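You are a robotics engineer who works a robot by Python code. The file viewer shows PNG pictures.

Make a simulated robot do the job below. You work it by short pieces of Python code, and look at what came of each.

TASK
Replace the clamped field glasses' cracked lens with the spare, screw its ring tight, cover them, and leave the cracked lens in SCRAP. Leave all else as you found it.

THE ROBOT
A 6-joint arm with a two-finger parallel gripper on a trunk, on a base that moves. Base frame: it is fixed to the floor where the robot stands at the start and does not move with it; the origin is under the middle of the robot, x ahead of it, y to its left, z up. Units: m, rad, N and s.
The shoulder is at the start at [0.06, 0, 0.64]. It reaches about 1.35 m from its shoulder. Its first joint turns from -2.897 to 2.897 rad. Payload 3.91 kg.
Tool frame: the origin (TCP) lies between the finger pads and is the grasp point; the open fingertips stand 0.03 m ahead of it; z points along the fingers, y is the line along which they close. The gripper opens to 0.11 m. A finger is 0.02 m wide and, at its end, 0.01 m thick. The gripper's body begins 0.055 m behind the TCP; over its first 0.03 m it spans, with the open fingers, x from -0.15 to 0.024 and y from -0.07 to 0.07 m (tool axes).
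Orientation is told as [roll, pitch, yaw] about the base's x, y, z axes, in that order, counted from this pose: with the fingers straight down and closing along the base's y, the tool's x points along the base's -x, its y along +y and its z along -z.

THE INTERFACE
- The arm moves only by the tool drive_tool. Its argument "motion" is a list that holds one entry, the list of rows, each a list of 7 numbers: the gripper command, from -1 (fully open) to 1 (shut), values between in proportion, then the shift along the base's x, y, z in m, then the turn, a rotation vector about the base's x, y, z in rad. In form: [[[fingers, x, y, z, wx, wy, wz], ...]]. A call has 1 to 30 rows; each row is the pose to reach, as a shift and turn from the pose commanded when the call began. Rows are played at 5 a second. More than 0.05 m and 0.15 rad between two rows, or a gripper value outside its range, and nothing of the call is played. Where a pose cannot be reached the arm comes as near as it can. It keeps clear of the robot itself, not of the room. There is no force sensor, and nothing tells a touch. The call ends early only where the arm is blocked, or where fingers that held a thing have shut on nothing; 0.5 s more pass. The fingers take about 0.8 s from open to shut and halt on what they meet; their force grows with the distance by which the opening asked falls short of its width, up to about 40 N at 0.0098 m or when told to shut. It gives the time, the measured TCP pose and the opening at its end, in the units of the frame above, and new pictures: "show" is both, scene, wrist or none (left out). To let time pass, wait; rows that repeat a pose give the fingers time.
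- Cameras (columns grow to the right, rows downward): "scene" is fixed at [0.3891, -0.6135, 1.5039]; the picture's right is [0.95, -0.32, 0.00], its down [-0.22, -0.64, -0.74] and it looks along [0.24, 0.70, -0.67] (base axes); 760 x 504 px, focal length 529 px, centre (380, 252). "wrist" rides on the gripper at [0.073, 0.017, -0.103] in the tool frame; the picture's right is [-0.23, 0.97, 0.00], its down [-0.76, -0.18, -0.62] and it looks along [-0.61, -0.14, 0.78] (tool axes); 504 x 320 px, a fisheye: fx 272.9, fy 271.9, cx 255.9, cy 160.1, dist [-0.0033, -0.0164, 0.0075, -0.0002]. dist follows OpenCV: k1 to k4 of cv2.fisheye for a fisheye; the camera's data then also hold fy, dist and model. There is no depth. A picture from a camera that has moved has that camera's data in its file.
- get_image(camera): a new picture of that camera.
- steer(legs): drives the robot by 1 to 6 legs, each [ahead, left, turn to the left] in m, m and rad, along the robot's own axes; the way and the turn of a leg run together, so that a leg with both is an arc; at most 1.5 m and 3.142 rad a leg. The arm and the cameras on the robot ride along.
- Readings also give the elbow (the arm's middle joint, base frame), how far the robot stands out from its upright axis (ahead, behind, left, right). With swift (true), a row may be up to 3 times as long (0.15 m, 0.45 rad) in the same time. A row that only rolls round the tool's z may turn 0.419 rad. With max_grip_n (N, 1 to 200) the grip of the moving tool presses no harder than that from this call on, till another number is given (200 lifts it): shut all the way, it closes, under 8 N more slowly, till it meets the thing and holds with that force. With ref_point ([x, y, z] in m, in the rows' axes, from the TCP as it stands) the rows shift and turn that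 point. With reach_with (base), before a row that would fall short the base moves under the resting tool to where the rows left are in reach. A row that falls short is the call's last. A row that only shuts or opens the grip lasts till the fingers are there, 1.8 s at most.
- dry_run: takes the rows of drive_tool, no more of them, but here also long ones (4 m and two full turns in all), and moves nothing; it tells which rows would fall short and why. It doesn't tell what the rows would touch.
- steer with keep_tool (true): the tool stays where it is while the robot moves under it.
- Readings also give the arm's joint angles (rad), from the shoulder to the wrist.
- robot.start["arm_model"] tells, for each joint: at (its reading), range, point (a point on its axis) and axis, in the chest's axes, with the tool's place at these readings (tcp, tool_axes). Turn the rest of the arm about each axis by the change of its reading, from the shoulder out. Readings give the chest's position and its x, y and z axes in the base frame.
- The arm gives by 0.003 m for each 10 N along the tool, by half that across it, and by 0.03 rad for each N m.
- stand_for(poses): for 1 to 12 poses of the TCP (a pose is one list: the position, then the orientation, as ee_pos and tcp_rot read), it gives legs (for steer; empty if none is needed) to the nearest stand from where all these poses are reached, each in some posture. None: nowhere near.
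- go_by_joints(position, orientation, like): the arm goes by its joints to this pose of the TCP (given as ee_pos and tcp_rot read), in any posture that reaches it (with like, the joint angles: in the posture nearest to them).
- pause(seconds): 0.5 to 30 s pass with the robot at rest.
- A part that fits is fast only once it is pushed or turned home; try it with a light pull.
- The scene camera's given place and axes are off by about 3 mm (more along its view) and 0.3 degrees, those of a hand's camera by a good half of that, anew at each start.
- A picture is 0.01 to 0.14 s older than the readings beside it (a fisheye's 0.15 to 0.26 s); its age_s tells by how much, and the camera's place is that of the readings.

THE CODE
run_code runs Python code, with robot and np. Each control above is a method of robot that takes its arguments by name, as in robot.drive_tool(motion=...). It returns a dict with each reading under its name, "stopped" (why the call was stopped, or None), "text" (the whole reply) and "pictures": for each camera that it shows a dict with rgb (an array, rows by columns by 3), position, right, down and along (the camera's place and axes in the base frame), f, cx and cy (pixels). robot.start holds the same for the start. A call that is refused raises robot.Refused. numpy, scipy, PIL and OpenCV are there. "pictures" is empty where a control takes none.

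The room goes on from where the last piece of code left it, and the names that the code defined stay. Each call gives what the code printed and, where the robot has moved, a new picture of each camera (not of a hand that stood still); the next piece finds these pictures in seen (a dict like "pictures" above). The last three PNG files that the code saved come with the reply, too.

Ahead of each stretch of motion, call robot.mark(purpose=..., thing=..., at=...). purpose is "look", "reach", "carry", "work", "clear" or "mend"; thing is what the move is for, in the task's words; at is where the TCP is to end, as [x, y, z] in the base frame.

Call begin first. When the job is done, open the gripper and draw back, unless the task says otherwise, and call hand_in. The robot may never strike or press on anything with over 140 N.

Request:
begin()

```text
The code runs in /workdir/runs/start0.
time_s: 0.0
ee_pos: [0.469, 0.4018, 1.1045]
tcp_rot: [0.001, 0.004, 0.0]
finger_gap: 0.1098
joint angles: [-0.778, -0.033, 0.0, 1.548, 0.0, 1.627, 0.778]
elbow: [0.0795, 0.0217, 1.2336]
robot x, y, heading: [0.0035, 0.0005, 0.001]
stands out: [0.62, 0.305, 0.472, 0.305]
chest position: [0.063, 0.0003, 0.6395]
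chest axes: [[1.0, 0.0, -0.0023], [0.0, 1.0, -0.0013], [0.0023, 0.0013, 1.0]]
at 0 s; pictures: scene, wrist
```

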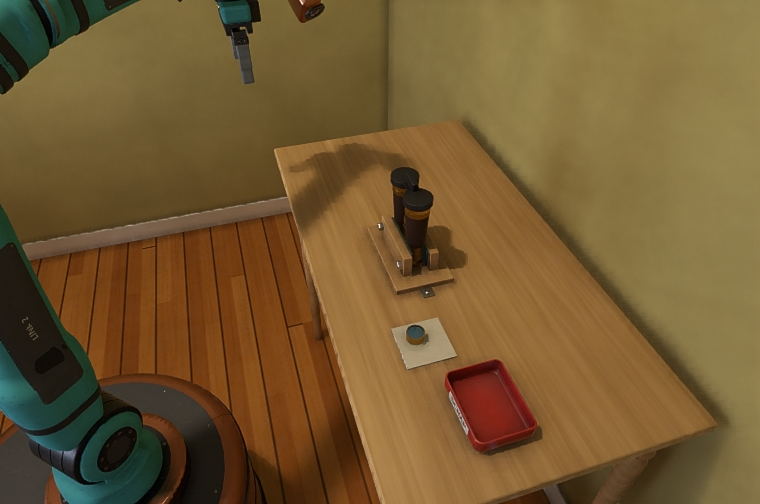

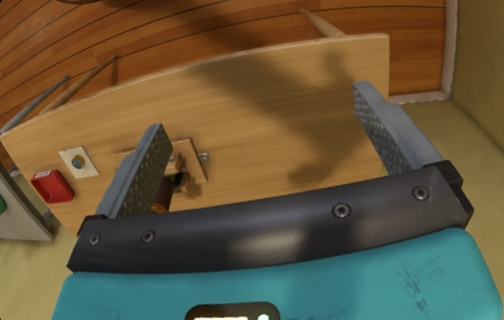

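```python
from PIL import Image
import cv2
print(robot.start.keys())
print(robot.start['arm_model'])
p=robot.start['pictures']
for k in p:
    print(k,{a:b for a,b in p[k].items() if a!='rgb'})
def crop(pic,box,s,name):
    im=Image.fromarray(pic['rgb'] if isinstance(pic,dict) else pic).crop(box)
    im=im.resize((im.width*s,im.height*s),Image.BICUBIC); im.save(name)
crop(p['scene'],(350,150,480,310),6,'a.png')
crop(p['scene'],(380,300,560,470),5,'b.png')
crop(p['wrist'],(0,100,252,260),4,'c.png')
```

```text
dict_keys(['stopped', 'text', 'time_s', 'ee_pos', 'tcp_rot', 'finger_gap', 'joint angles', 'elbow', 'robot x, y, heading', 'stands out', 'chest position', 'chest axes', 'pictures', 'arm_model'])
{'at': [-0.77842, -0.03403, 0.0, 1.54741, -0.00052, 1.62682, 0.77859], 'range': [[-2.86234, 2.86234], [-1.46608, 2.05949], [0.0, 0.0], [0.03491, 2.56563], [-2.86234, 2.86234], [-2.00713, 2.00713], [-3.00197, 3.00197]], 'point': [[-0.0011, -0.0007, -0.1493], [-0.0015, -0.0009, 0.0007], [-0.0062, -0.0053, 0.1784], [0.0157, 0.0167, 0.5948], [0.1382, 0.1375, 0.6514], [0.4026, 0.3983, 0.6737], [0.4029, 0.3985, 0.6037]], 'axis': [[0.0023, 0.0013, -1.0], [-0.7022, 0.712, -0.0007], [0.0, 0.0, 0.0], [-0.7022, 0.712, -0.0007], [0.7107, 0.701, 0.0599], [-0.7022, 0.712, -0.0013], [0.0037, 0.0019, -1.0]], 'slides': [False, False, False, False, False, False, False], 'tcp': [0.4034, 0.3987, 0.4687], 'tool_axes': [[-1.0, 0.0001, -0.0037], [0.0001, 1.0, 0.0019], [0.0037, 0.0019, -1.0]]}
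scene {'position': array([ 0.3891, -0.6135,  1.5039]), 'right': array([ 0.9459, -0.3246,  0.    ]), 'down': array([-0.219 , -0.638 , -0.7382]), 'along': array([ 0.2396,  0.6982, -0.6746]), 'f': 528.7, 'cx': 380.0, 'cy': 252.0, 'age_s': 0.023}
wrist {'position': array([0.3964, 0.4188, 1.2081]), 'right': array([2.292e-01, 9.734e-01, 8.000e-04]), 'down': array([ 0.7613, -0.1798,  0.623 ]), 'along': array([ 0.6066, -0.1422, -0.7822]), 'f': 272.9, 'cx': 255.9, 'cy': 160.1, 'fy': 271.9, 'dist': array([-0.0033, -0.0164,  0.0075, -0.0002]), 'model': 'fisheye', 'age_s': 0.237}
at 0 s; pictures: a.png, b.png, c.png
```

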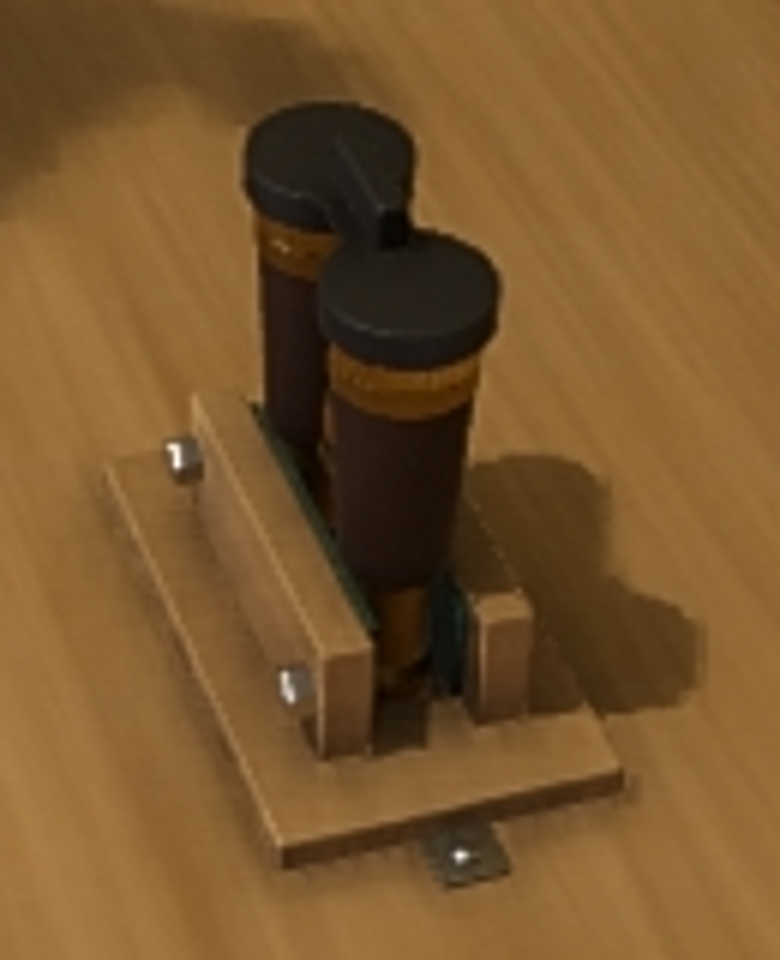

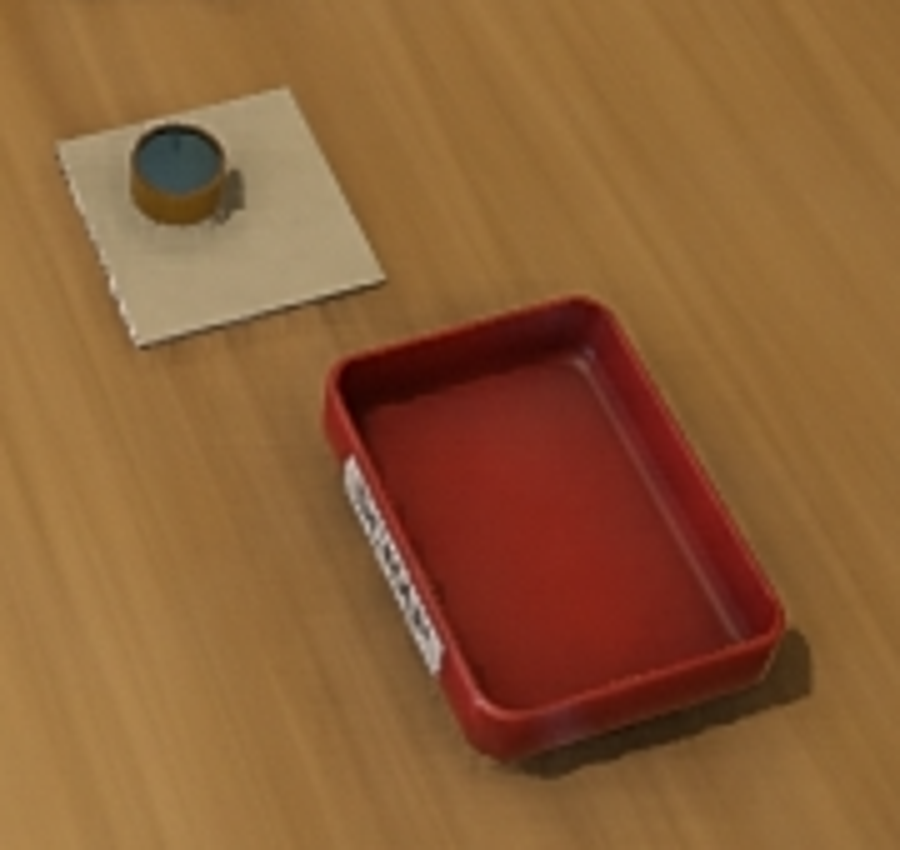

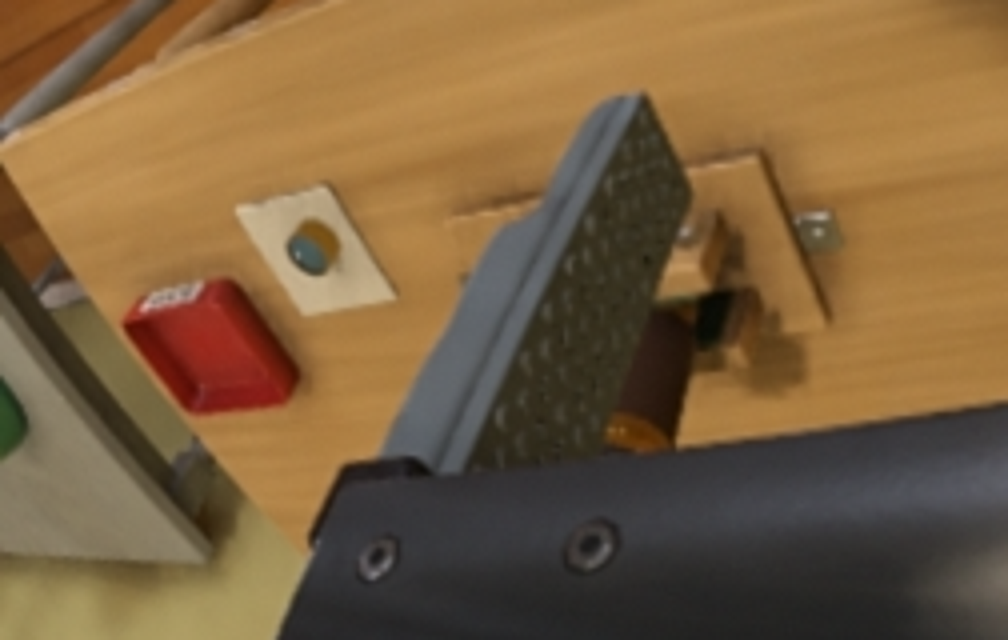

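```python
from scipy.spatial.transform import Rotation as Rot
from scipy.optimize import least_squares
def ray(c,u,v):
    if c.get('model')=='fisheye':
        x=(u-c['cx'])/c['f']; y=(v-c['cy'])/c['fy']
        td=np.hypot(x,y); th=td; k=c['dist']
        for _ in range(30):
            th=td/(1+k[0]*th**2+k[1]*th**4+k[2]*th**6+k[3]*th**8)
        s=np.sin(th)/max(td,1e-12)
        d=np.array([x*s,y*s,np.cos(th)])
    else:
        d=np.array([(u-c['cx'])/c['f'],(v-c['cy'])/c['f'],1.])
    D=d[0]*np.array(c['right'])+d[1]*np.array(c['down'])+d[2]*np.array(c['along'])
    return np.array(c['position']),D/np.linalg.norm(D)
def proj(c,P):
    P=np.atleast_2d(P)-np.array(c['position'])
    x=P@c['right'];y=P@c['down'];z=P@c['along']
    if c.get('model')=='fisheye':
        r=np.hypot(x,y); th=np.arctan2(r,z);k=c['dist']
        td=th*(1+k[0]*th**2+k[1]*th**4+k[2]*th**6+k[3]*th**8)
        return np.stack([c['cx']+c['f']*td*x/r,c['cy']+c['fy']*td*y/r],1)
    return np.stack([c['cx']+c['f']*x/z,c['cy']+c['f']*y/z],1)
def onz(c,u,v,z):
    o,d=ray(c,u,v); return o+d*(z-o[2])/d[2]
def tri(*obs):
    A=np.zeros((3,3));b=np.zeros(3);rs=[]
    for c,u,v in obs:
        o,d=ray(c,u,v);M=np.eye(3)-np.outer(d,d);A+=M;b+=M@o;rs.append((o,M))
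    P=np.linalg.solve(A,b)
    return P.round(4),[round(float(np.linalg.norm(M@(P-o))),4) for o,M in rs]
S0=p['scene'];W0=p['wrist']
def sb(x,y): return (S0,380+x/5-.5,300+y/5-.5)
def sa(x,y): return (S0,350+x/6-.5,150+y/6-.5)
def wc(x,y): return (W0,x/4-.5,100+y/4-.5)
print('cloth')
print(tri(sb(57,143),wc(325,183)))
print(tri(sb(288,88),wc(397,298)))
print(tri(sb(386,279),wc(303,316)))
print(tri(sb(140,346),wc(236,208)))
print('spare top',tri(sb(178,160),wc(307,255)))
print('base',tri(sa(108,462),wc(760,152)),tri(sa(282,848),wc(447,218)))
print('table corner',tri((S0,275,149),(W0,388,34)))
for z in (0.70,0.72,0.74):
  print(z,[onz(S0,*q,z).round(3) for q in [(275,149),(461,121),(718,426)]])
for z in (.86,.88,.9,.92):
  print(z,onz(*sa(410,283),z).round(4),onz(*sa(330,150),z).round(4))
```

```text
cloth
(array([ 0.6043, -0.046 ,  0.7649]), [0.0002, 0.0002])
(array([ 0.6936, -0.0487,  0.7646]), [0.0004, 0.0004])
(array([ 0.691 , -0.1381,  0.7648]), [0.0004, 0.0004])
(array([ 0.6023, -0.1347,  0.7621]), [0.0002, 0.0002])
spare top (array([ 0.6379, -0.0786,  0.7807]), [0.0007, 0.0007])
base (array([0.6486, 0.2271, 0.7744]), [0.0005, 0.0005]) (array([0.6437, 0.0309, 0.7717]), [0.0004, 0.0004])
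table corner (array([0.5213, 0.6227, 0.7644]), [0.0007, 0.0007])
0.7 [array([0.532, 0.73 , 0.7  ]), array([1.106, 0.705, 0.7  ]), array([ 1.066, -0.368,  0.7  ])]
0.72 [array([0.529, 0.696, 0.72 ]), array([1.089, 0.672, 0.72 ]), array([ 1.049, -0.374,  0.72 ])]
0.74 [array([0.525, 0.663, 0.74 ]), array([1.071, 0.64 , 0.74 ]), array([ 1.032, -0.38 ,  0.74 ])]
0.86 [0.745  0.1861 0.86  ] [0.7478 0.2695 0.86  ]
0.88 [0.734  0.1612 0.88  ] [0.7367 0.242  0.88  ]
0.9 [0.7229 0.1364 0.9   ] [0.7255 0.2146 0.9   ]
0.92 [0.7119 0.1116 0.92  ] [0.7144 0.1872 0.92  ]
at 0 s; pictures: none, as the robot has not moved
```

```python
for q in [(108,462),(282,848),(622,770)]: print(onz(*sa(*q),0.773).round(4))
print('screw',tri(sa(462,855),wc(817,229)), onz(*sa(462,855),0.767),onz(*wc(817,229),0.767))
for z in (.92,.93,.94,.95):
  print(z,onz(*sa(410,283),z).round(4),onz(*sa(330,150),z).round(4), np.linalg.norm(onz(*sa(320,290),z)-onz(*sa(500,283),z)))
print('jaws',[onz(*sa(*q),0.773).round(4) for q in [(325,757),(371,750),(478,725),(527,714)]])
for q in [(328,365),(590,292),(788,625),(495,722)]: print('tray',onz(*sb(*q),0.79).round(4))
crop(S0,(380,160,445,230),14,'a.png')
crop(W0,(0,150,110,260),8,'c.png')
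```

```text
[0.6497 0.2291 0.773 ]
[0.6429 0.0295 0.773 ]
[0.7591 0.0263 0.773 ]
screw (array([0.7918, 0.1678, 0.6026]), [0.0236, 0.0236]) [0.69802839 0.01336831 0.767     ] [0.70498281 0.23551919 0.767     ]
0.92 [0.7119 0.1116 0.92  ] [0.7144 0.1872 0.92  ] 0.05570023972490509
0.93 [0.7064 0.0991 0.93  ] [0.7088 0.1735 0.93  ] 0.05474630515177771
0.94 [0.7008 0.0867 0.94  ] [0.7032 0.1598 0.94  ] 0.05379237057865051
0.95 [0.6953 0.0743 0.95  ] [0.6977 0.1461 0.95  ] 0.052838436005523126
jaws [array([0.6702, 0.0631, 0.773 ]), array([0.6855, 0.0613, 0.773 ]), array([0.7231, 0.0607, 0.773 ]), array([0.7404, 0.0602, 0.773 ])]
tray [ 0.6484 -0.1791  0.79  ]
tray [ 0.7415 -0.181   0.79  ]
tray [ 0.7394 -0.3066  0.79  ]
tray [ 0.6438 -0.3059  0.79  ]
at 0 s; pictures: a.png, c.png
```

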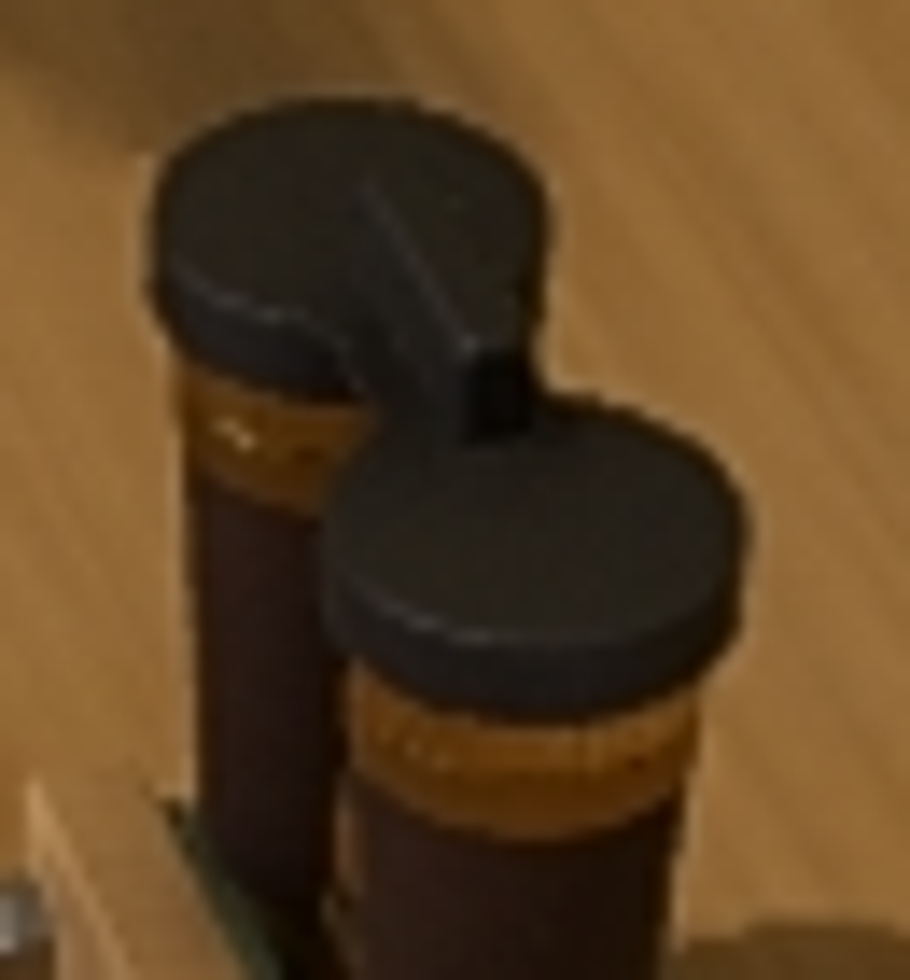

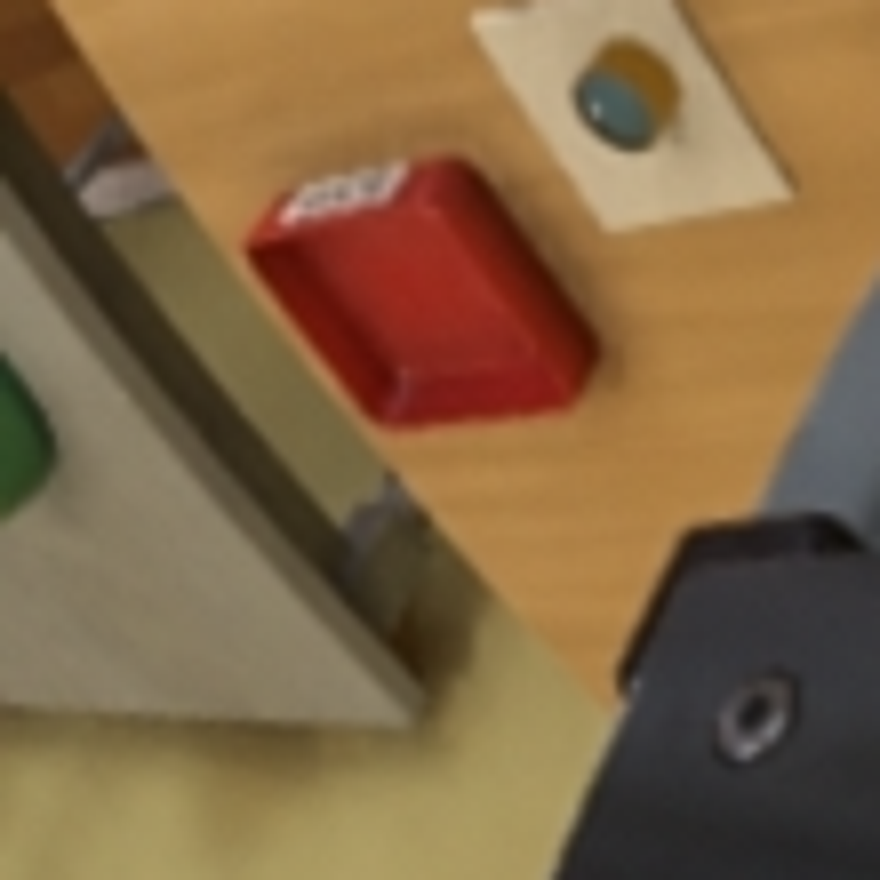

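```python
st={'p':np.array(robot.start['ee_pos'],float),'R':Rot.from_euler('xyz',robot.start['tcp_rot']),'w':0.11}
def G(w): return float(np.clip(1-2*w/0.11,-1,1))
def RZ(y): return Rot.from_euler('z',y)
st['yaw']=0.0; st['tilt']=np.array([0.001,0.004])
def ori(yaw,tilt): return Rot.from_rotvec([tilt[0],tilt[1],0])*RZ(yaw)
log=[]
def rep(r):
    print('t',r['time_s'],'pos',r['ee_pos'],'rot',r['tcp_rot'],'gap',r['finger_gap'],'j',r['joint angles'],'stop',r['stopped'],'| cmd',st['p'].round(4),round(st['yaw'],3))
def play(poses,show='none',dry=False,**kw):
    # poses: list of (p,yaw,tilt,w)
    out=None
    i=0
    while i<len(poses):
        R0=ori(st['yaw'],st['tilt']); rows=[];chunk=[]
        for q in poses[i:i+30]:
            if abs(q[1]-st['yaw'])>3.1 and np.any(np.abs(np.array(q[2])-st['tilt'])>1e-9): break
            if np.all(np.abs(np.array(q[2])-st['tilt'])<1e-9):
                rv=Rot.from_rotvec([*st['tilt'],0]).apply([0,0,q[1]-st['yaw']])
            else: rv=(ori(q[1],q[2])*R0.inv()).as_rotvec()
            rows.append([G(q[3]),*map(float,q[0]-st['p']),*map(float,rv)]);chunk.append(q)
        if dry:
            print(robot.dry_run(motion=[rows])['text']); return
        i+=len(chunk)
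        out=robot.drive_tool(motion=[rows],show=show if i>=len(poses) else 'none',**kw)
        q=chunk[-1]; st.update(p=np.array(q[0],float),yaw=q[1],tilt=np.array(q[2],float),w=q[3])
        log.append(out); rep(out)
        if out['stopped']: print(out['text']); break
    return out
def path(pts,yaw=None,w=None,tilt=None,v=0.04,wv=0.13,rc=0.03,nmin=2,yspan=(0,1),wspan=(0,1)):
    # smooth path via pts with rounded corners, eased speed
    P=[st['p'].copy()]+[np.array(x,float) for x in pts]
    dense=[P[0]]
    for k in range(1,len(P)-1):
        a,b,c=P[k-1],P[k],P[k+1]
        la,lc=np.linalg.norm(a-b),np.linalg.norm(c-b)
        r=min(rc,la*.5,lc*.5)
        s=b+(a-b)/la*r;e=b+(c-b)/lc*r
        for t in np.linspace(0,1,12): dense.append((1-t)**2*s+2*t*(1-t)*b+t*t*e)
    dense.append(P[-1]);dense=np.array(dense)
    L=np.r_[0,np.cumsum(np.linalg.norm(np.diff(dense,axis=0),axis=1))]
    yaw=st['yaw'] if yaw is None else yaw; w=st['w'] if w is None else w
    tilt=st['tilt'] if tilt is None else np.array(tilt,float)
    n=nmin
    while True:
        wt=np.array([min(1,(k+1)/3,(n-k)/3) for k in range(n)]); s=np.cumsum(wt)/wt.sum(); m=wt.max()/wt.sum()
        if L[-1]*m<=v and abs(yaw-st['yaw'])*m/(yspan[1]-yspan[0])<=wv: break
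        n+=1
    out=[]
    for u in s:
        pp=np.array([np.interp(u*L[-1],L,dense[:,j]) for j in range(3)]) if L[-1]>1e-9 else P[-1]
        uy=np.clip((u-yspan[0])/(yspan[1]-yspan[0]),0,1);uw=np.clip((u-wspan[0])/(wspan[1]-wspan[0]),0,1)
        out.append((pp,st['yaw']+uy*(yaw-st['yaw']),st['tilt']+u*(tilt-st['tilt']),st['w']+uw*(w-st['w'])))
    return out
def grip(w,**kw): return play([(st['p'].copy(),st['yaw'],st['tilt'].copy(),w)],**kw)
YB=np.pi/2-0.033
ps=path([(0.704,0.127,1.025)],yaw=YB,w=0.075,tilt=(0,0))
play(ps,dry=True)
robot.mark(purpose='reach',thing="field glasses' cover",at=[0.704,0.127,0.97])
r=play(ps)
```

```text
every row is in reach
t 4.0 pos [0.7019, 0.1257, 1.0251] rot [0.004, -0.005, 1.534] gap 0.0747 j [-0.192, 0.094, 0.0, 1.546, 0.003, 1.499, -1.342] stop None | cmd [0.704 0.127 1.025] 1.538
at 4 s; pictures: scene, wrist
```

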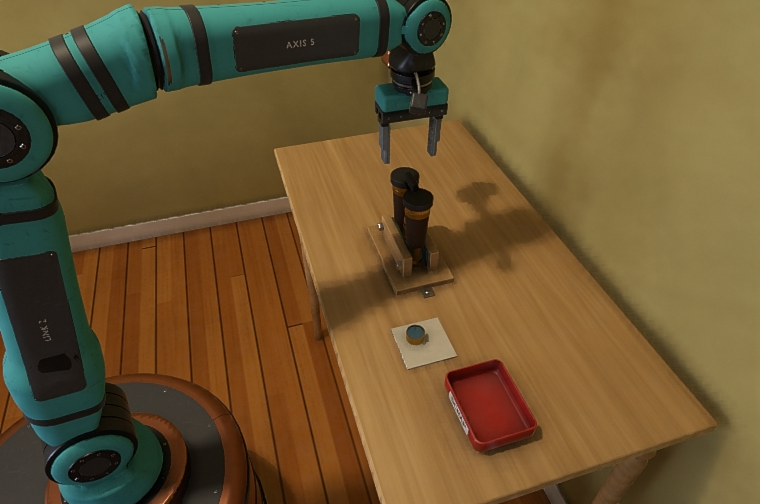

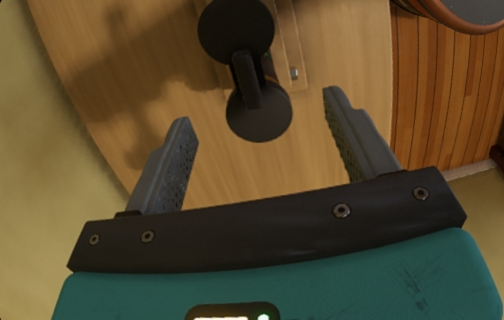

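```python
def avgpic(cam,n=6):
    ps=[robot.get_image(camera=cam) for _ in range(n)]
    ps=[q['pictures'][cam] if 'pictures' in q else q for q in ps]
    c=dict(ps[-1]); c['rgb']=np.mean([q['rgb'].astype(float) for q in ps],0).round().astype(np.uint8)
    c['rgbf']=np.mean([q['rgb'].astype(float) for q in ps],0)
    return c
S1=avgpic('scene');W1=avgpic('wrist')
print({a:b for a,b in W1.items() if a[:3]!='rgb'})
def view(c,box,s,name,curves=(),gam=0.7):
    im=c.get('rgbf',c['rgb']).astype(np.float32)[box[1]:box[3],box[0]:box[2]]
    im=cv2.resize(im,None,fx=s,fy=s,interpolation=cv2.INTER_CUBIC)
    im=(255*(np.clip(im,0,255)/255)**gam).astype(np.uint8).copy()
    cols=[(0,255,0),(255,0,255),(0,255,255),(255,255,0),(255,0,0),(255,255,255)]
    for i,P in enumerate(curves):
        uv=(proj(c,P)-np.array(box[:2])+.5)*s-.5
        for q in uv: cv2.circle(im,(int(round(q[0])),int(round(q[1]))),1,cols[i%6],-1)
    Image.fromarray(im).save(name)
def circ(x,y,z,r,n=72):
    t=np.linspace(0,2*np.pi,n,endpoint=False); return np.stack([x+r*np.cos(t),y+r*np.sin(t),np.full(n,z)],1)
cs=[circ(.7025,.0905,.937,.027),circ(.705,.164,.937,.027)]
view(W1,(170,0,330,155),6,'a.png',cs,0.55)
view(S1,(380,160,445,230),14,'b.png',cs,0.55)
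```

```text
{'position': array([0.6833, 0.0533, 1.1297]), 'right': array([-0.9647,  0.2635,  0.0032]), 'down': array([0.2074, 0.7517, 0.6261]), 'along': array([ 0.1625,  0.6046, -0.7798]), 'f': 272.9, 'cx': 255.9, 'cy': 160.1, 'fy': 271.9, 'dist': array([-0.0033, -0.0164,  0.0075, -0.0002]), 'model': 'fisheye', 'age_s': 0.217}
at 4 s; pictures: a.png, b.png
```

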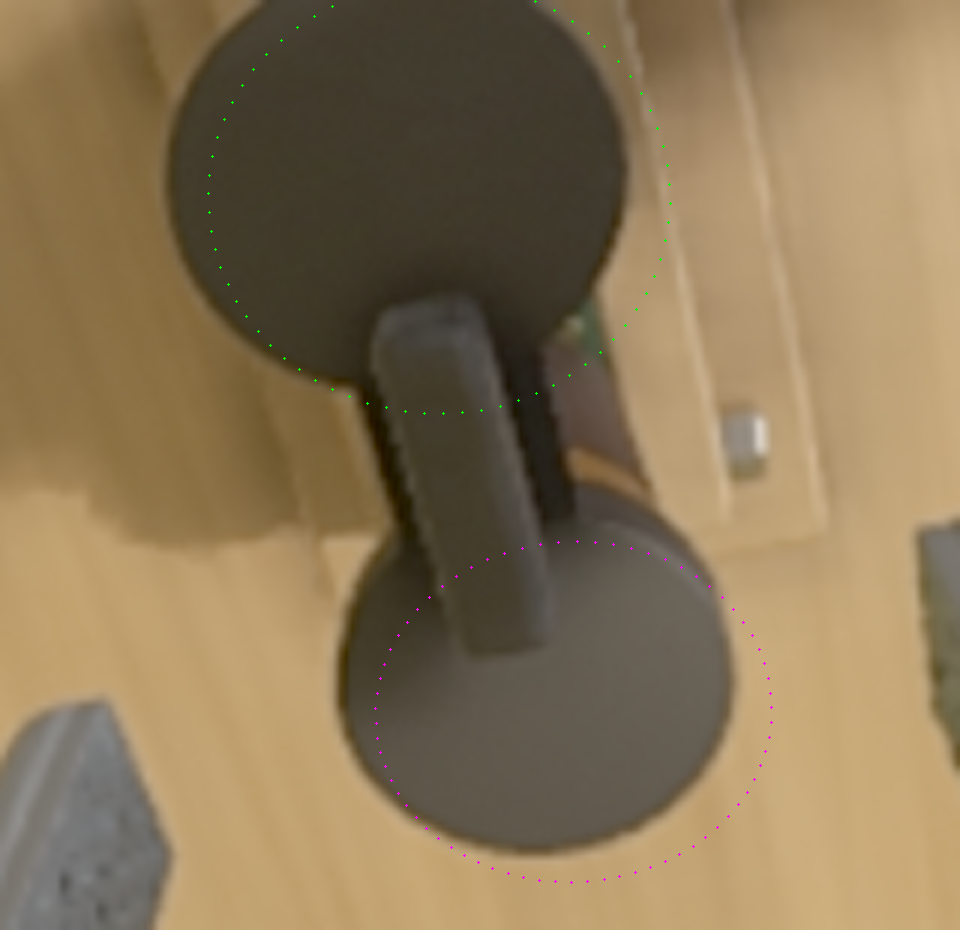

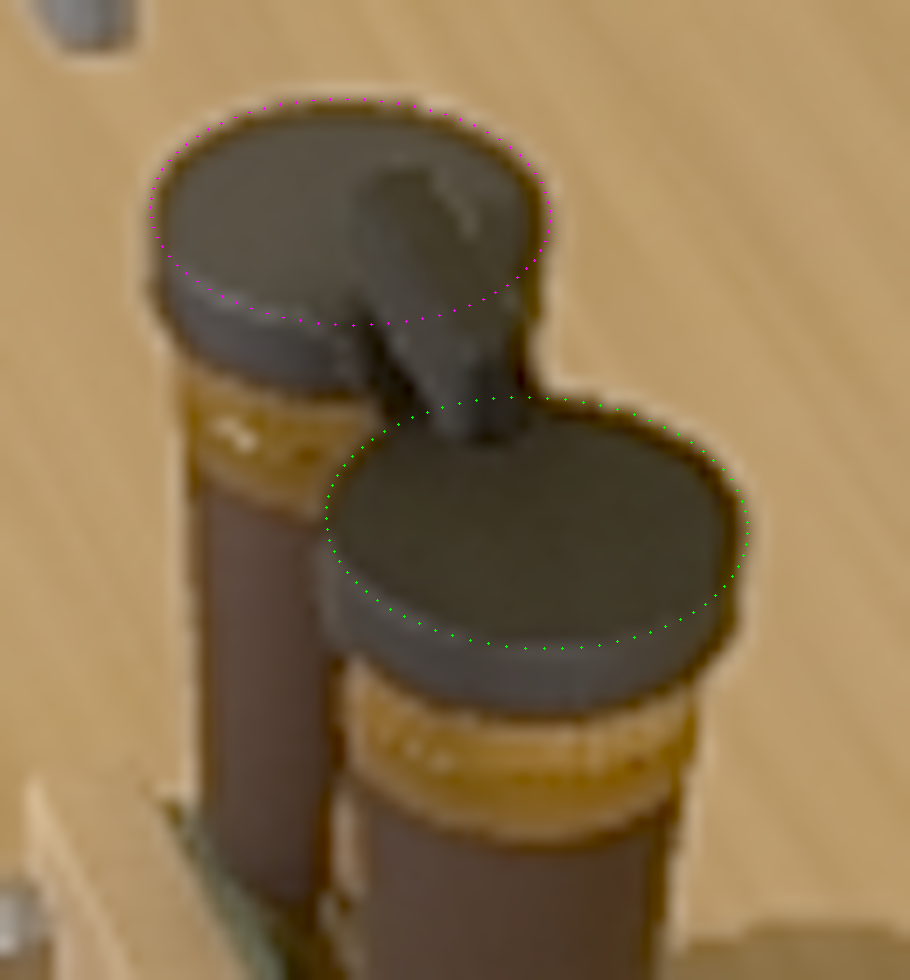

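```python
R0t=np.diag([-1.,1,-1])
def toolT(r): return np.array(r['ee_pos']),Rot.from_euler('xyz',r['tcp_rot']).as_matrix()@R0t
def seg(a,b,n=12): return np.linspace(a,b,n)
def fingers(r):
    t,R=toolT(r);g=r['finger_gap']/2;out=[]
    for s in (-1,1):
        P=np.vstack([seg([-.01,s*g,.03],[.01,s*g,.03]),seg([-.01,s*g,.03],[-.01,s*g,-.03],30),seg([.01,s*g,.03],[.01,s*g,-.03],30),seg([.01,s*g,.03],[.01,s*(g+.01),.03],6)])
        out.append(P@R.T+t)
    return out
r1=r
for rr,W in((robot.start,W0),(r1,W1)):
    t,R=toolT(rr);print(R.T@(W['position']-t),R.T@W['right'],R.T@W['along'])
view(W1,(100,70,420,230),4,'a.png',fingers(r1))
view(W0,(80,70,460,230),4,'b.png',fingers(robot.start))
view(S1,(365,95,460,175),11,'c.png',fingers(r1))
```

```text
[ 0.07301382  0.0171033  -0.10329172] [-2.29194966e-01  9.73401230e-01 -7.43390459e-04] [-0.60972394 -0.1429797   0.77962476]
[ 0.07251134  0.01634368 -0.10489933] [-0.22784538  0.97374108  0.00183417] [-0.60626218 -0.1432782   0.78227423]
at 4 s; pictures: a.png, b.png, c.png
```

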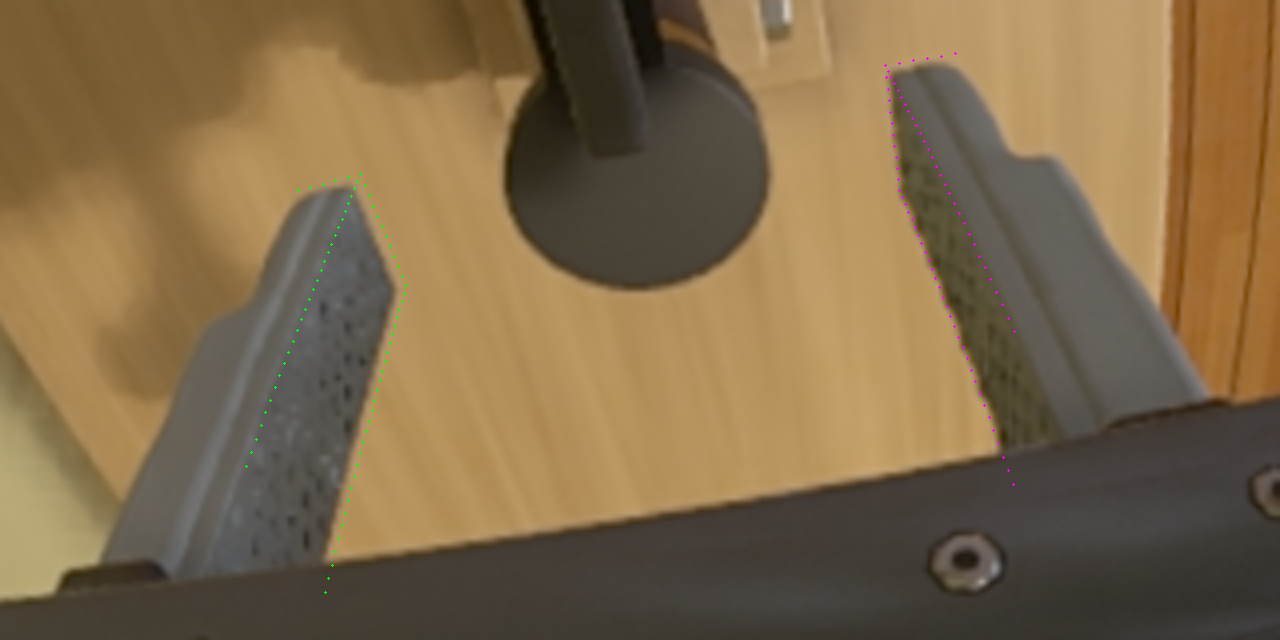

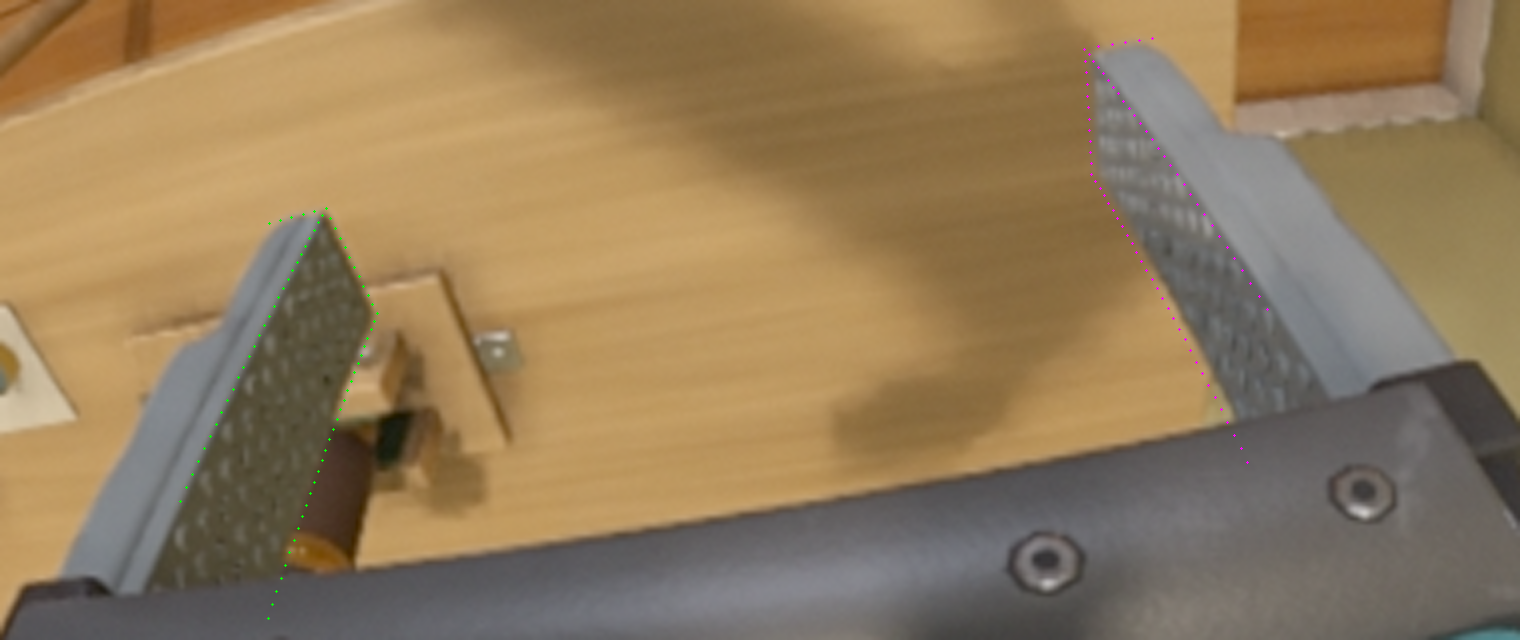

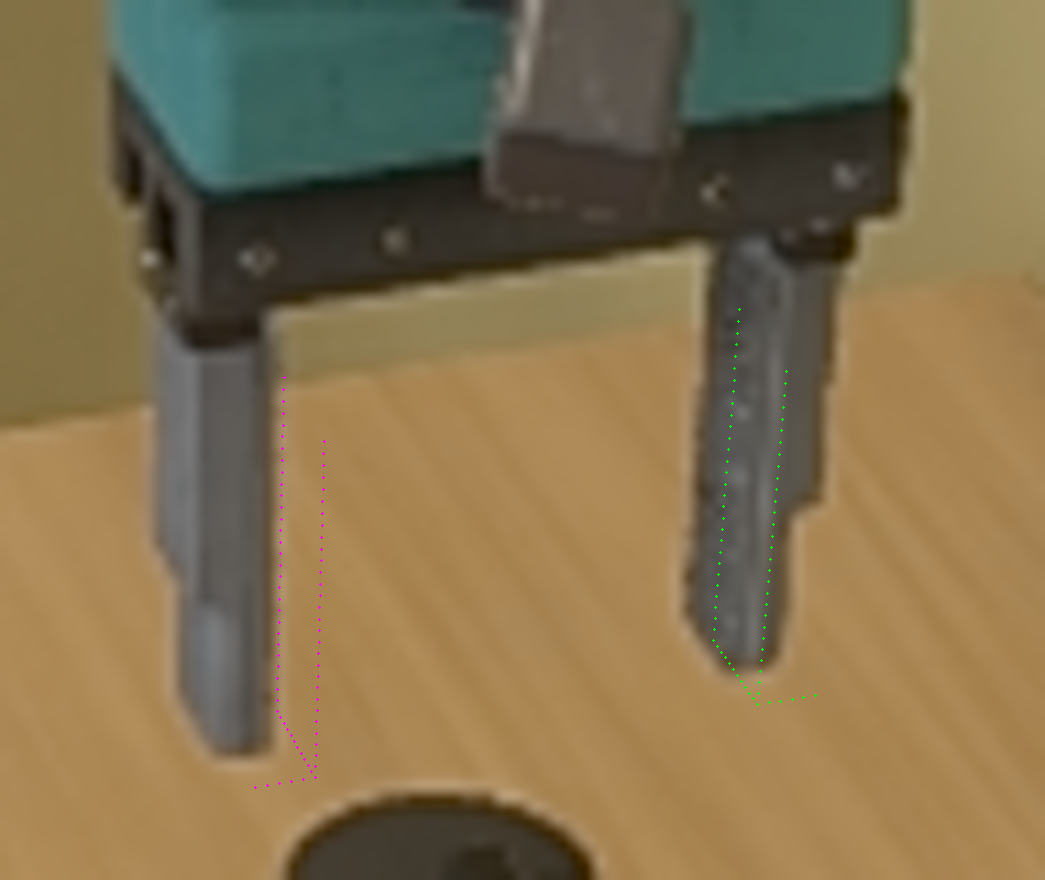

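```python
from scipy.ndimage import map_coordinates, gaussian_filter
def fixS(c,du=-3.6,dv=-2.5):
    c=dict(c);c['cx']=380+du;c['cy']=252+dv;return c
def edges(c,P,rng=4,mask=None,thr=4,sign=0,ch=None):
    uv=proj(c,P); tang=np.gradient(uv,axis=0); n=np.stack([tang[:,1],-tang[:,0]],1); n/=np.linalg.norm(n,axis=1)[:,None]
    if np.mean(np.sum(n*(uv-uv.mean(0)),1))<0: n=-n
    im=c.get('rgbf',c['rgb']).astype(float); s=np.arange(-rng,rng+.01,.1); out=[];idx=[]
    for i in range(len(uv)):
        if mask is not None and not mask[i]: continue
        q=uv[i]+s[:,None]*n[i]
        if q.min()<1 or q[:,0].max()>im.shape[1]-2 or q[:,1].max()>im.shape[0]-2: continue
        x0,y0=np.maximum(q.min(0).astype(int)-4,0);x1,y1=q.max(0).astype(int)+5
        pr=np.stack([map_coordinates(im[y0:y1,x0:x1,k],[q[:,1]-y0,q[:,0]-x0],order=3,mode='nearest') for k in range(3)],1)
        g=np.gradient(gaussian_filter(pr,(4,0),mode='nearest'),axis=0)*10
        m=(g@np.array(ch)) if ch is not None else (np.linalg.norm(g,axis=1) if sign==0 else sign*g.sum(1))
        k=m.argmax()
        if m[k]>thr and 0<k<len(s)-1: out.append(q[k]);idx.append(i)
    return np.array(out)
def arc(a0,a1,n=72):
    t=np.arange(n)*360/n; return ((t-a0)%360)<=((a1-a0)%360)
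def rres(c,pts,x,y,z,r):
    Q=np.array([onz(c,u,v,z) for u,v in pts]); return np.hypot(Q[:,0]-x,Q[:,1]-y)-r
def fitc(c,pts,z,x0):
    f=least_squares(lambda a:rres(c,pts,a[0],a[1],z,a[2])*1000,x0,loss='soft_l1',f_scale=.2); return f.x.round(5),round(float(np.std(f.fun)),3),len(pts)
eA_w=edges(W1,circ(.7065,.087,.937,.027),6,arc(130,50),sign=1)
eB_w=edges(W1,circ(.709,.158,.937,.027),6,arc(-5,165),sign=1)
eA_s=np.vstack([edges(S1,circ(.7025,.0905,.937,.027),2,arc(-20,55),sign=1)])
eB_s=edges(S1,circ(.705,.164,.937,.027),2,arc(-20,155),sign=1)
S1f=fixS(S1)
for z in (.925,.93,.935,.94):
    print(z,fitc(W1,eA_w,z,[.7,.09,.027]),fitc(W1,eB_w,z,[.7,.16,.027]),fitc(S1f,eB_s,z,[.7,.16,.027]),onz(S1f,*proj(S1,[.7025,.0905,.937])[0],z).round(4))
def wa(x,y): return (W1,170+(x+.5)/6-.5,(y+.5)/6-.5)
def sc(x,y): return (S1f,380+(x+.5)/14-.5,160+(y+.5)/14-.5)
print('bar far',tri(wa(508,652),sc(395,168)),'near',tri(wa(428,330),sc(500,348)))
print('bar base',tri(wa(428,298),sc(495,440)))
```

```text
0.925 (array([0.70806, 0.08881, 0.02878]), 0.551, 39) (array([0.71058, 0.16463, 0.02865]), 0.152, 35) (array([0.71525, 0.17022, 0.02715]), 0.282, 36) [0.7125 0.0961 0.925 ]
0.93 (array([0.70746, 0.08794, 0.02807]), 0.537, 39) (array([0.70991, 0.16191, 0.02795]), 0.148, 35) (array([0.71243, 0.16345, 0.02691]), 0.28, 36) [0.7097 0.09   0.93  ]
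0.935 (array([0.70686, 0.08707, 0.02737]), 0.524, 39) (array([0.70924, 0.15919, 0.02725]), 0.144, 35) (array([0.70962, 0.15669, 0.02668]), 0.277, 36) [0.7069 0.0838 0.935 ]
0.94 (array([0.70625, 0.08621, 0.02667]), 0.51, 39) (array([0.70858, 0.15647, 0.02655]), 0.14, 35) (array([0.7068 , 0.14992, 0.02644]), 0.275, 36) [0.7041 0.0777 0.94  ]
bar far (array([0.7097, 0.1444, 0.9496]), [0.0009, 0.0009]) near (array([0.7074, 0.1018, 0.9496]), [0.0009, 0.0009])
bar base (array([0.7078, 0.1019, 0.9349]), [0.0007, 0.0007])
at 4 s; pictures: none, as the robot has not moved
```

```python
st['p']=st['p']+np.array([-.0015,-.0013,.0005])
CAMP=np.array([.073,.017,-.1035])
_r=np.array([-.2285,.9735,0.]);_a=np.array([-.608,-.1428,.781]);_r/=np.linalg.norm(_r);_a-=_r*(_a@_r);_a/=np.linalg.norm(_a)
CAMR=np.stack([_r,np.cross(_a,_r),_a],1)
def toolFromCam(W):
    Rc=np.stack([W['right'],W['down'],W['along']],1);R=Rc@CAMR.T
    return W['position']-R@CAMP,R
hist=[]
def look(n=6):
    S=fixS(avgpic('scene',n));W=avgpic('wrist',n);t,R=toolFromCam(W)
    print('cam-tool',t.round(4),Rot.from_matrix(R@R0t).as_euler('xyz').round(4),'minus cmd',(t-st['p']).round(4))
    hist.append(dict(S=S,W=W,st={k:np.copy(v) for k,v in st.items()},r={k:v for k,v in log[-1].items() if k!='pictures'}))
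    return S,W
COV=np.array([.7083,.1238,.966])
robot.mark(purpose='reach',thing="field glasses' cover",at=COV.tolist())
r=play(path([COV+[0,0,.025],COV],w=0.034,v=0.02))
S2,W2=look()
cs=[circ(.7071,.0874,.933,.0275),circ(.7095,.1603,.933,.0275)]
view(W2,(130,0,390,230),4,'a.png',cs+fingers(r),.6)
view(S2,(370,135,455,230),10,'b.png',cs+fingers(r),.6)
```

```text
t 5.3 pos [0.7091, 0.1225, 0.9681] rot [0.005, -0.002, 1.543] gap 0.0343 j [-0.187, 0.108, 0.0, 1.635, 0.002, 1.398, -1.354] stop None | cmd [0.7083 0.1238 0.966 ] 1.538
cam-tool [0.7094 0.1223 0.9675] [ 4.2000e-03 -1.4000e-03  1.5424e+00] minus cmd [ 0.0011 -0.0015  0.0015]
at 5 s; pictures: scene, wrist, a.png, b.png
```

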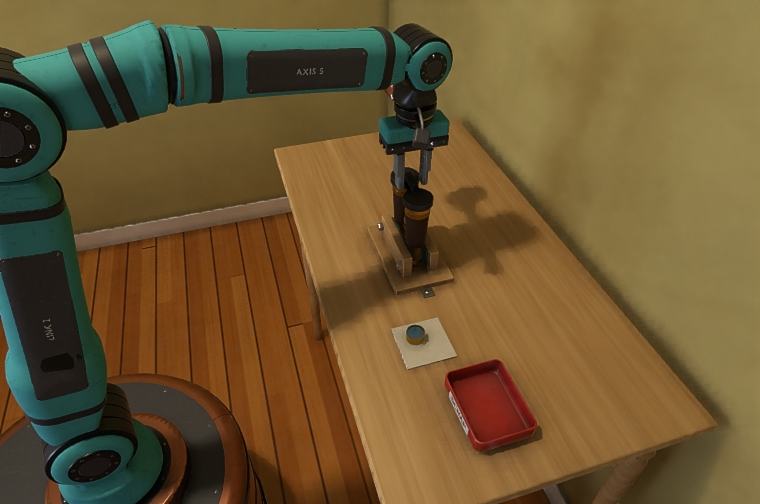

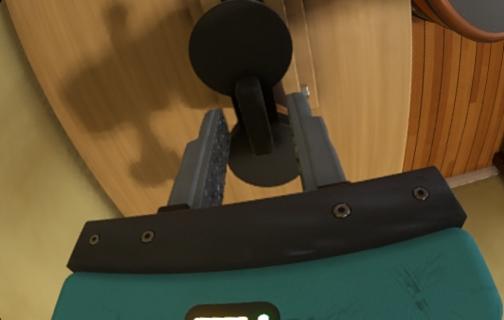

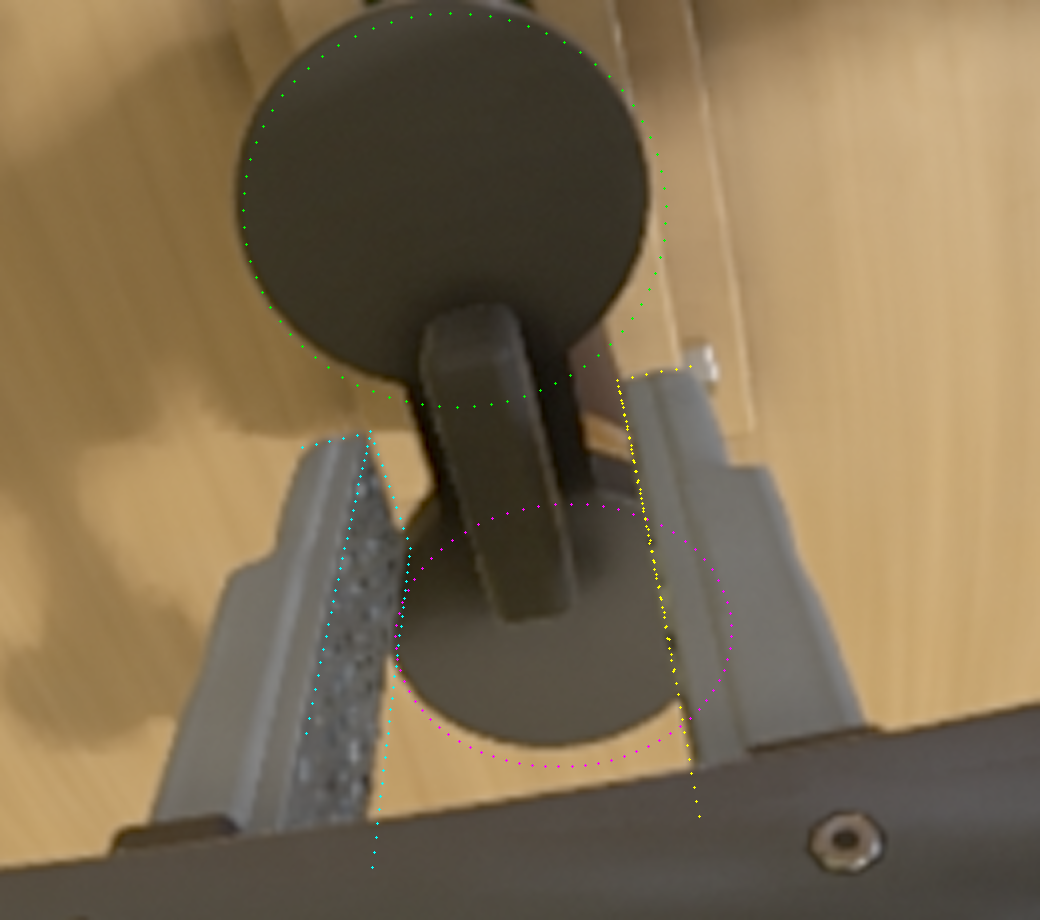

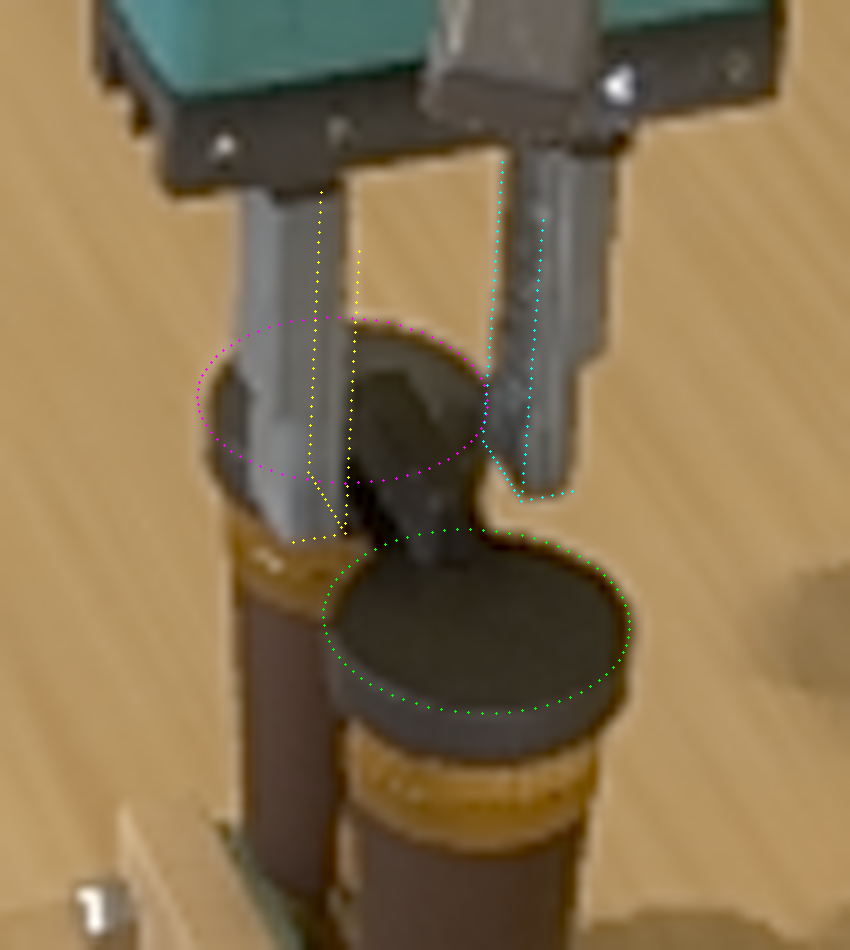

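```python
eA2=edges(W2,circ(.7080,.0860,.933,.0268),4,arc(125,55),sign=1)
eA2b=edges(W2,circ(.7080,.0860,.933,.0268),4,arc(-35,55)|arc(120,145),sign=1)
eB2=edges(W2,circ(.7095,.1570,.933,.0268),4,arc(10,120),sign=1)
eA1b=edges(W1,circ(.7071,.0874,.933,.0275),4,arc(-35,55)|arc(140,145),sign=1)
for z in (.924,.927,.93,.933):
    print(z,fitc(W1,eA1b,z,[.7,.09,.027]),fitc(W2,eA2b,z,[.7,.09,.027]),fitc(W1,eB_w,z,[.7,.16,.027]),fitc(W2,eB2,z,[.7,.16,.027]))
def f(a):
    return 1000*np.r_[rres(W1,eA1b,a[0],a[1],a[4],a[5]),rres(W2,eA2b,a[0],a[1],a[4],a[5]),rres(W1,eB_w,a[2],a[3],a[4],a[5]),rres(W2,eB2,a[2],a[3],a[4],a[5])]
o=least_squares(f,[.707,.087,.709,.16,.93,.027]);print(o.x.round(4),o.fun.std())
def w2(x,y): return (W2,130+(x+.5)/4-.5,(y+.5)/4-.5)
print(tri(wa(508,652),w2(538,618)),tri(wa(428,298),w2(472,307)))
for z in(.944,.947): print([onz(*w2(*q),z).round(4) for q in [(424,370),(524,350),(500,615),(576,598)]])
```

```text
0.924 (array([401.44084, 110.39434, 415.61075]), 12.94, 21) (array([0.70928, 0.08719, 0.02865]), 0.069, 25) (array([0.71071, 0.16517, 0.02879]), 0.152, 35) (array([0.71186, 0.16304, 0.02848]), 0.132, 23)
0.927 (array([0.70788, 0.08843, 0.02843]), 0.079, 21) (array([0.7089 , 0.08643, 0.02806]), 0.068, 25) (array([0.71031, 0.16354, 0.02837]), 0.15, 35) (array([0.71143, 0.16073, 0.0279 ]), 0.129, 23)
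0.93 (array([0.70751, 0.08791, 0.02801]), 0.078, 21) (array([0.70852, 0.08566, 0.02748]), 0.066, 25) (array([0.70991, 0.16191, 0.02795]), 0.148, 35) (array([0.711  , 0.15841, 0.02732]), 0.127, 23)
0.933 (array([0.70715, 0.08739, 0.02759]), 0.077, 21) (array([0.70814, 0.0849 , 0.02689]), 0.065, 25) (array([0.70951, 0.16028, 0.02753]), 0.146, 35) (array([0.71057, 0.1561 , 0.02674]), 0.124, 23)
[0.7098 0.0895 0.712  0.169  0.9166 0.0299] 0.4792066573091613
(array([0.7118, 0.1534, 0.9328]), [0.0004, 0.0004]) (array([0.7107, 0.1087, 0.9089]), [0.0003, 0.0003])
[array([0.7149, 0.1027, 0.944 ]), array([0.702 , 0.1033, 0.944 ]), array([0.7157, 0.143 , 0.944 ]), array([0.7043, 0.1429, 0.944 ])]
[array([0.7143, 0.1014, 0.947 ]), array([0.7017, 0.102 , 0.947 ]), array([0.7151, 0.1408, 0.947 ]), array([0.704 , 0.1407, 0.947 ])]
at 5 s; pictures: none, as the robot has not moved
```

```python
r=grip(0.0,max_grip_n=40)
S3,W3=look()
robot.mark(purpose='work',thing="field glasses' cover",at=(COV+[0,0,.045]).tolist())
r=play(path([COV+[0,0,.045]],v=0.012))
S4,W4=look()
view(W3,(130,0,390,230),4,'a.png',fingers(log[-2]),.6)
view(W4,(130,0,390,230),4,'b.png',fingers(r),.6)
view(S4,(370,135,455,230),10,'c.png',[],.6)
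```

```text
t 5.8 pos [0.7088, 0.1223, 0.9677] rot [0.005, -0.002, 1.543] gap 0.0109 j [-0.187, 0.108, 0.0, 1.637, 0.002, 1.398, -1.354] stop None | cmd [0.7083 0.1238 0.966 ] 1.538
cam-tool [0.7092 0.1222 0.9671] [ 5.2000e-03 -9.0000e-04  1.5424e+00] minus cmd [ 0.0009 -0.0016  0.0011]
t 7.6 pos [0.709, 0.124, 1.0097] rot [0.005, -0.002, 1.543] gap 0.0106 j [-0.188, 0.103, 0.0, 1.564, 0.002, 1.477, -1.353] stop None | cmd [0.7083 0.1238 1.011 ] 1.538
cam-tool [0.7081 0.1244 1.0102] [0.0059 0.0018 1.5423] minus cmd [-0.0002  0.0006 -0.0008]
at 8 s; pictures: scene, wrist, a.png, b.png, c.png
```

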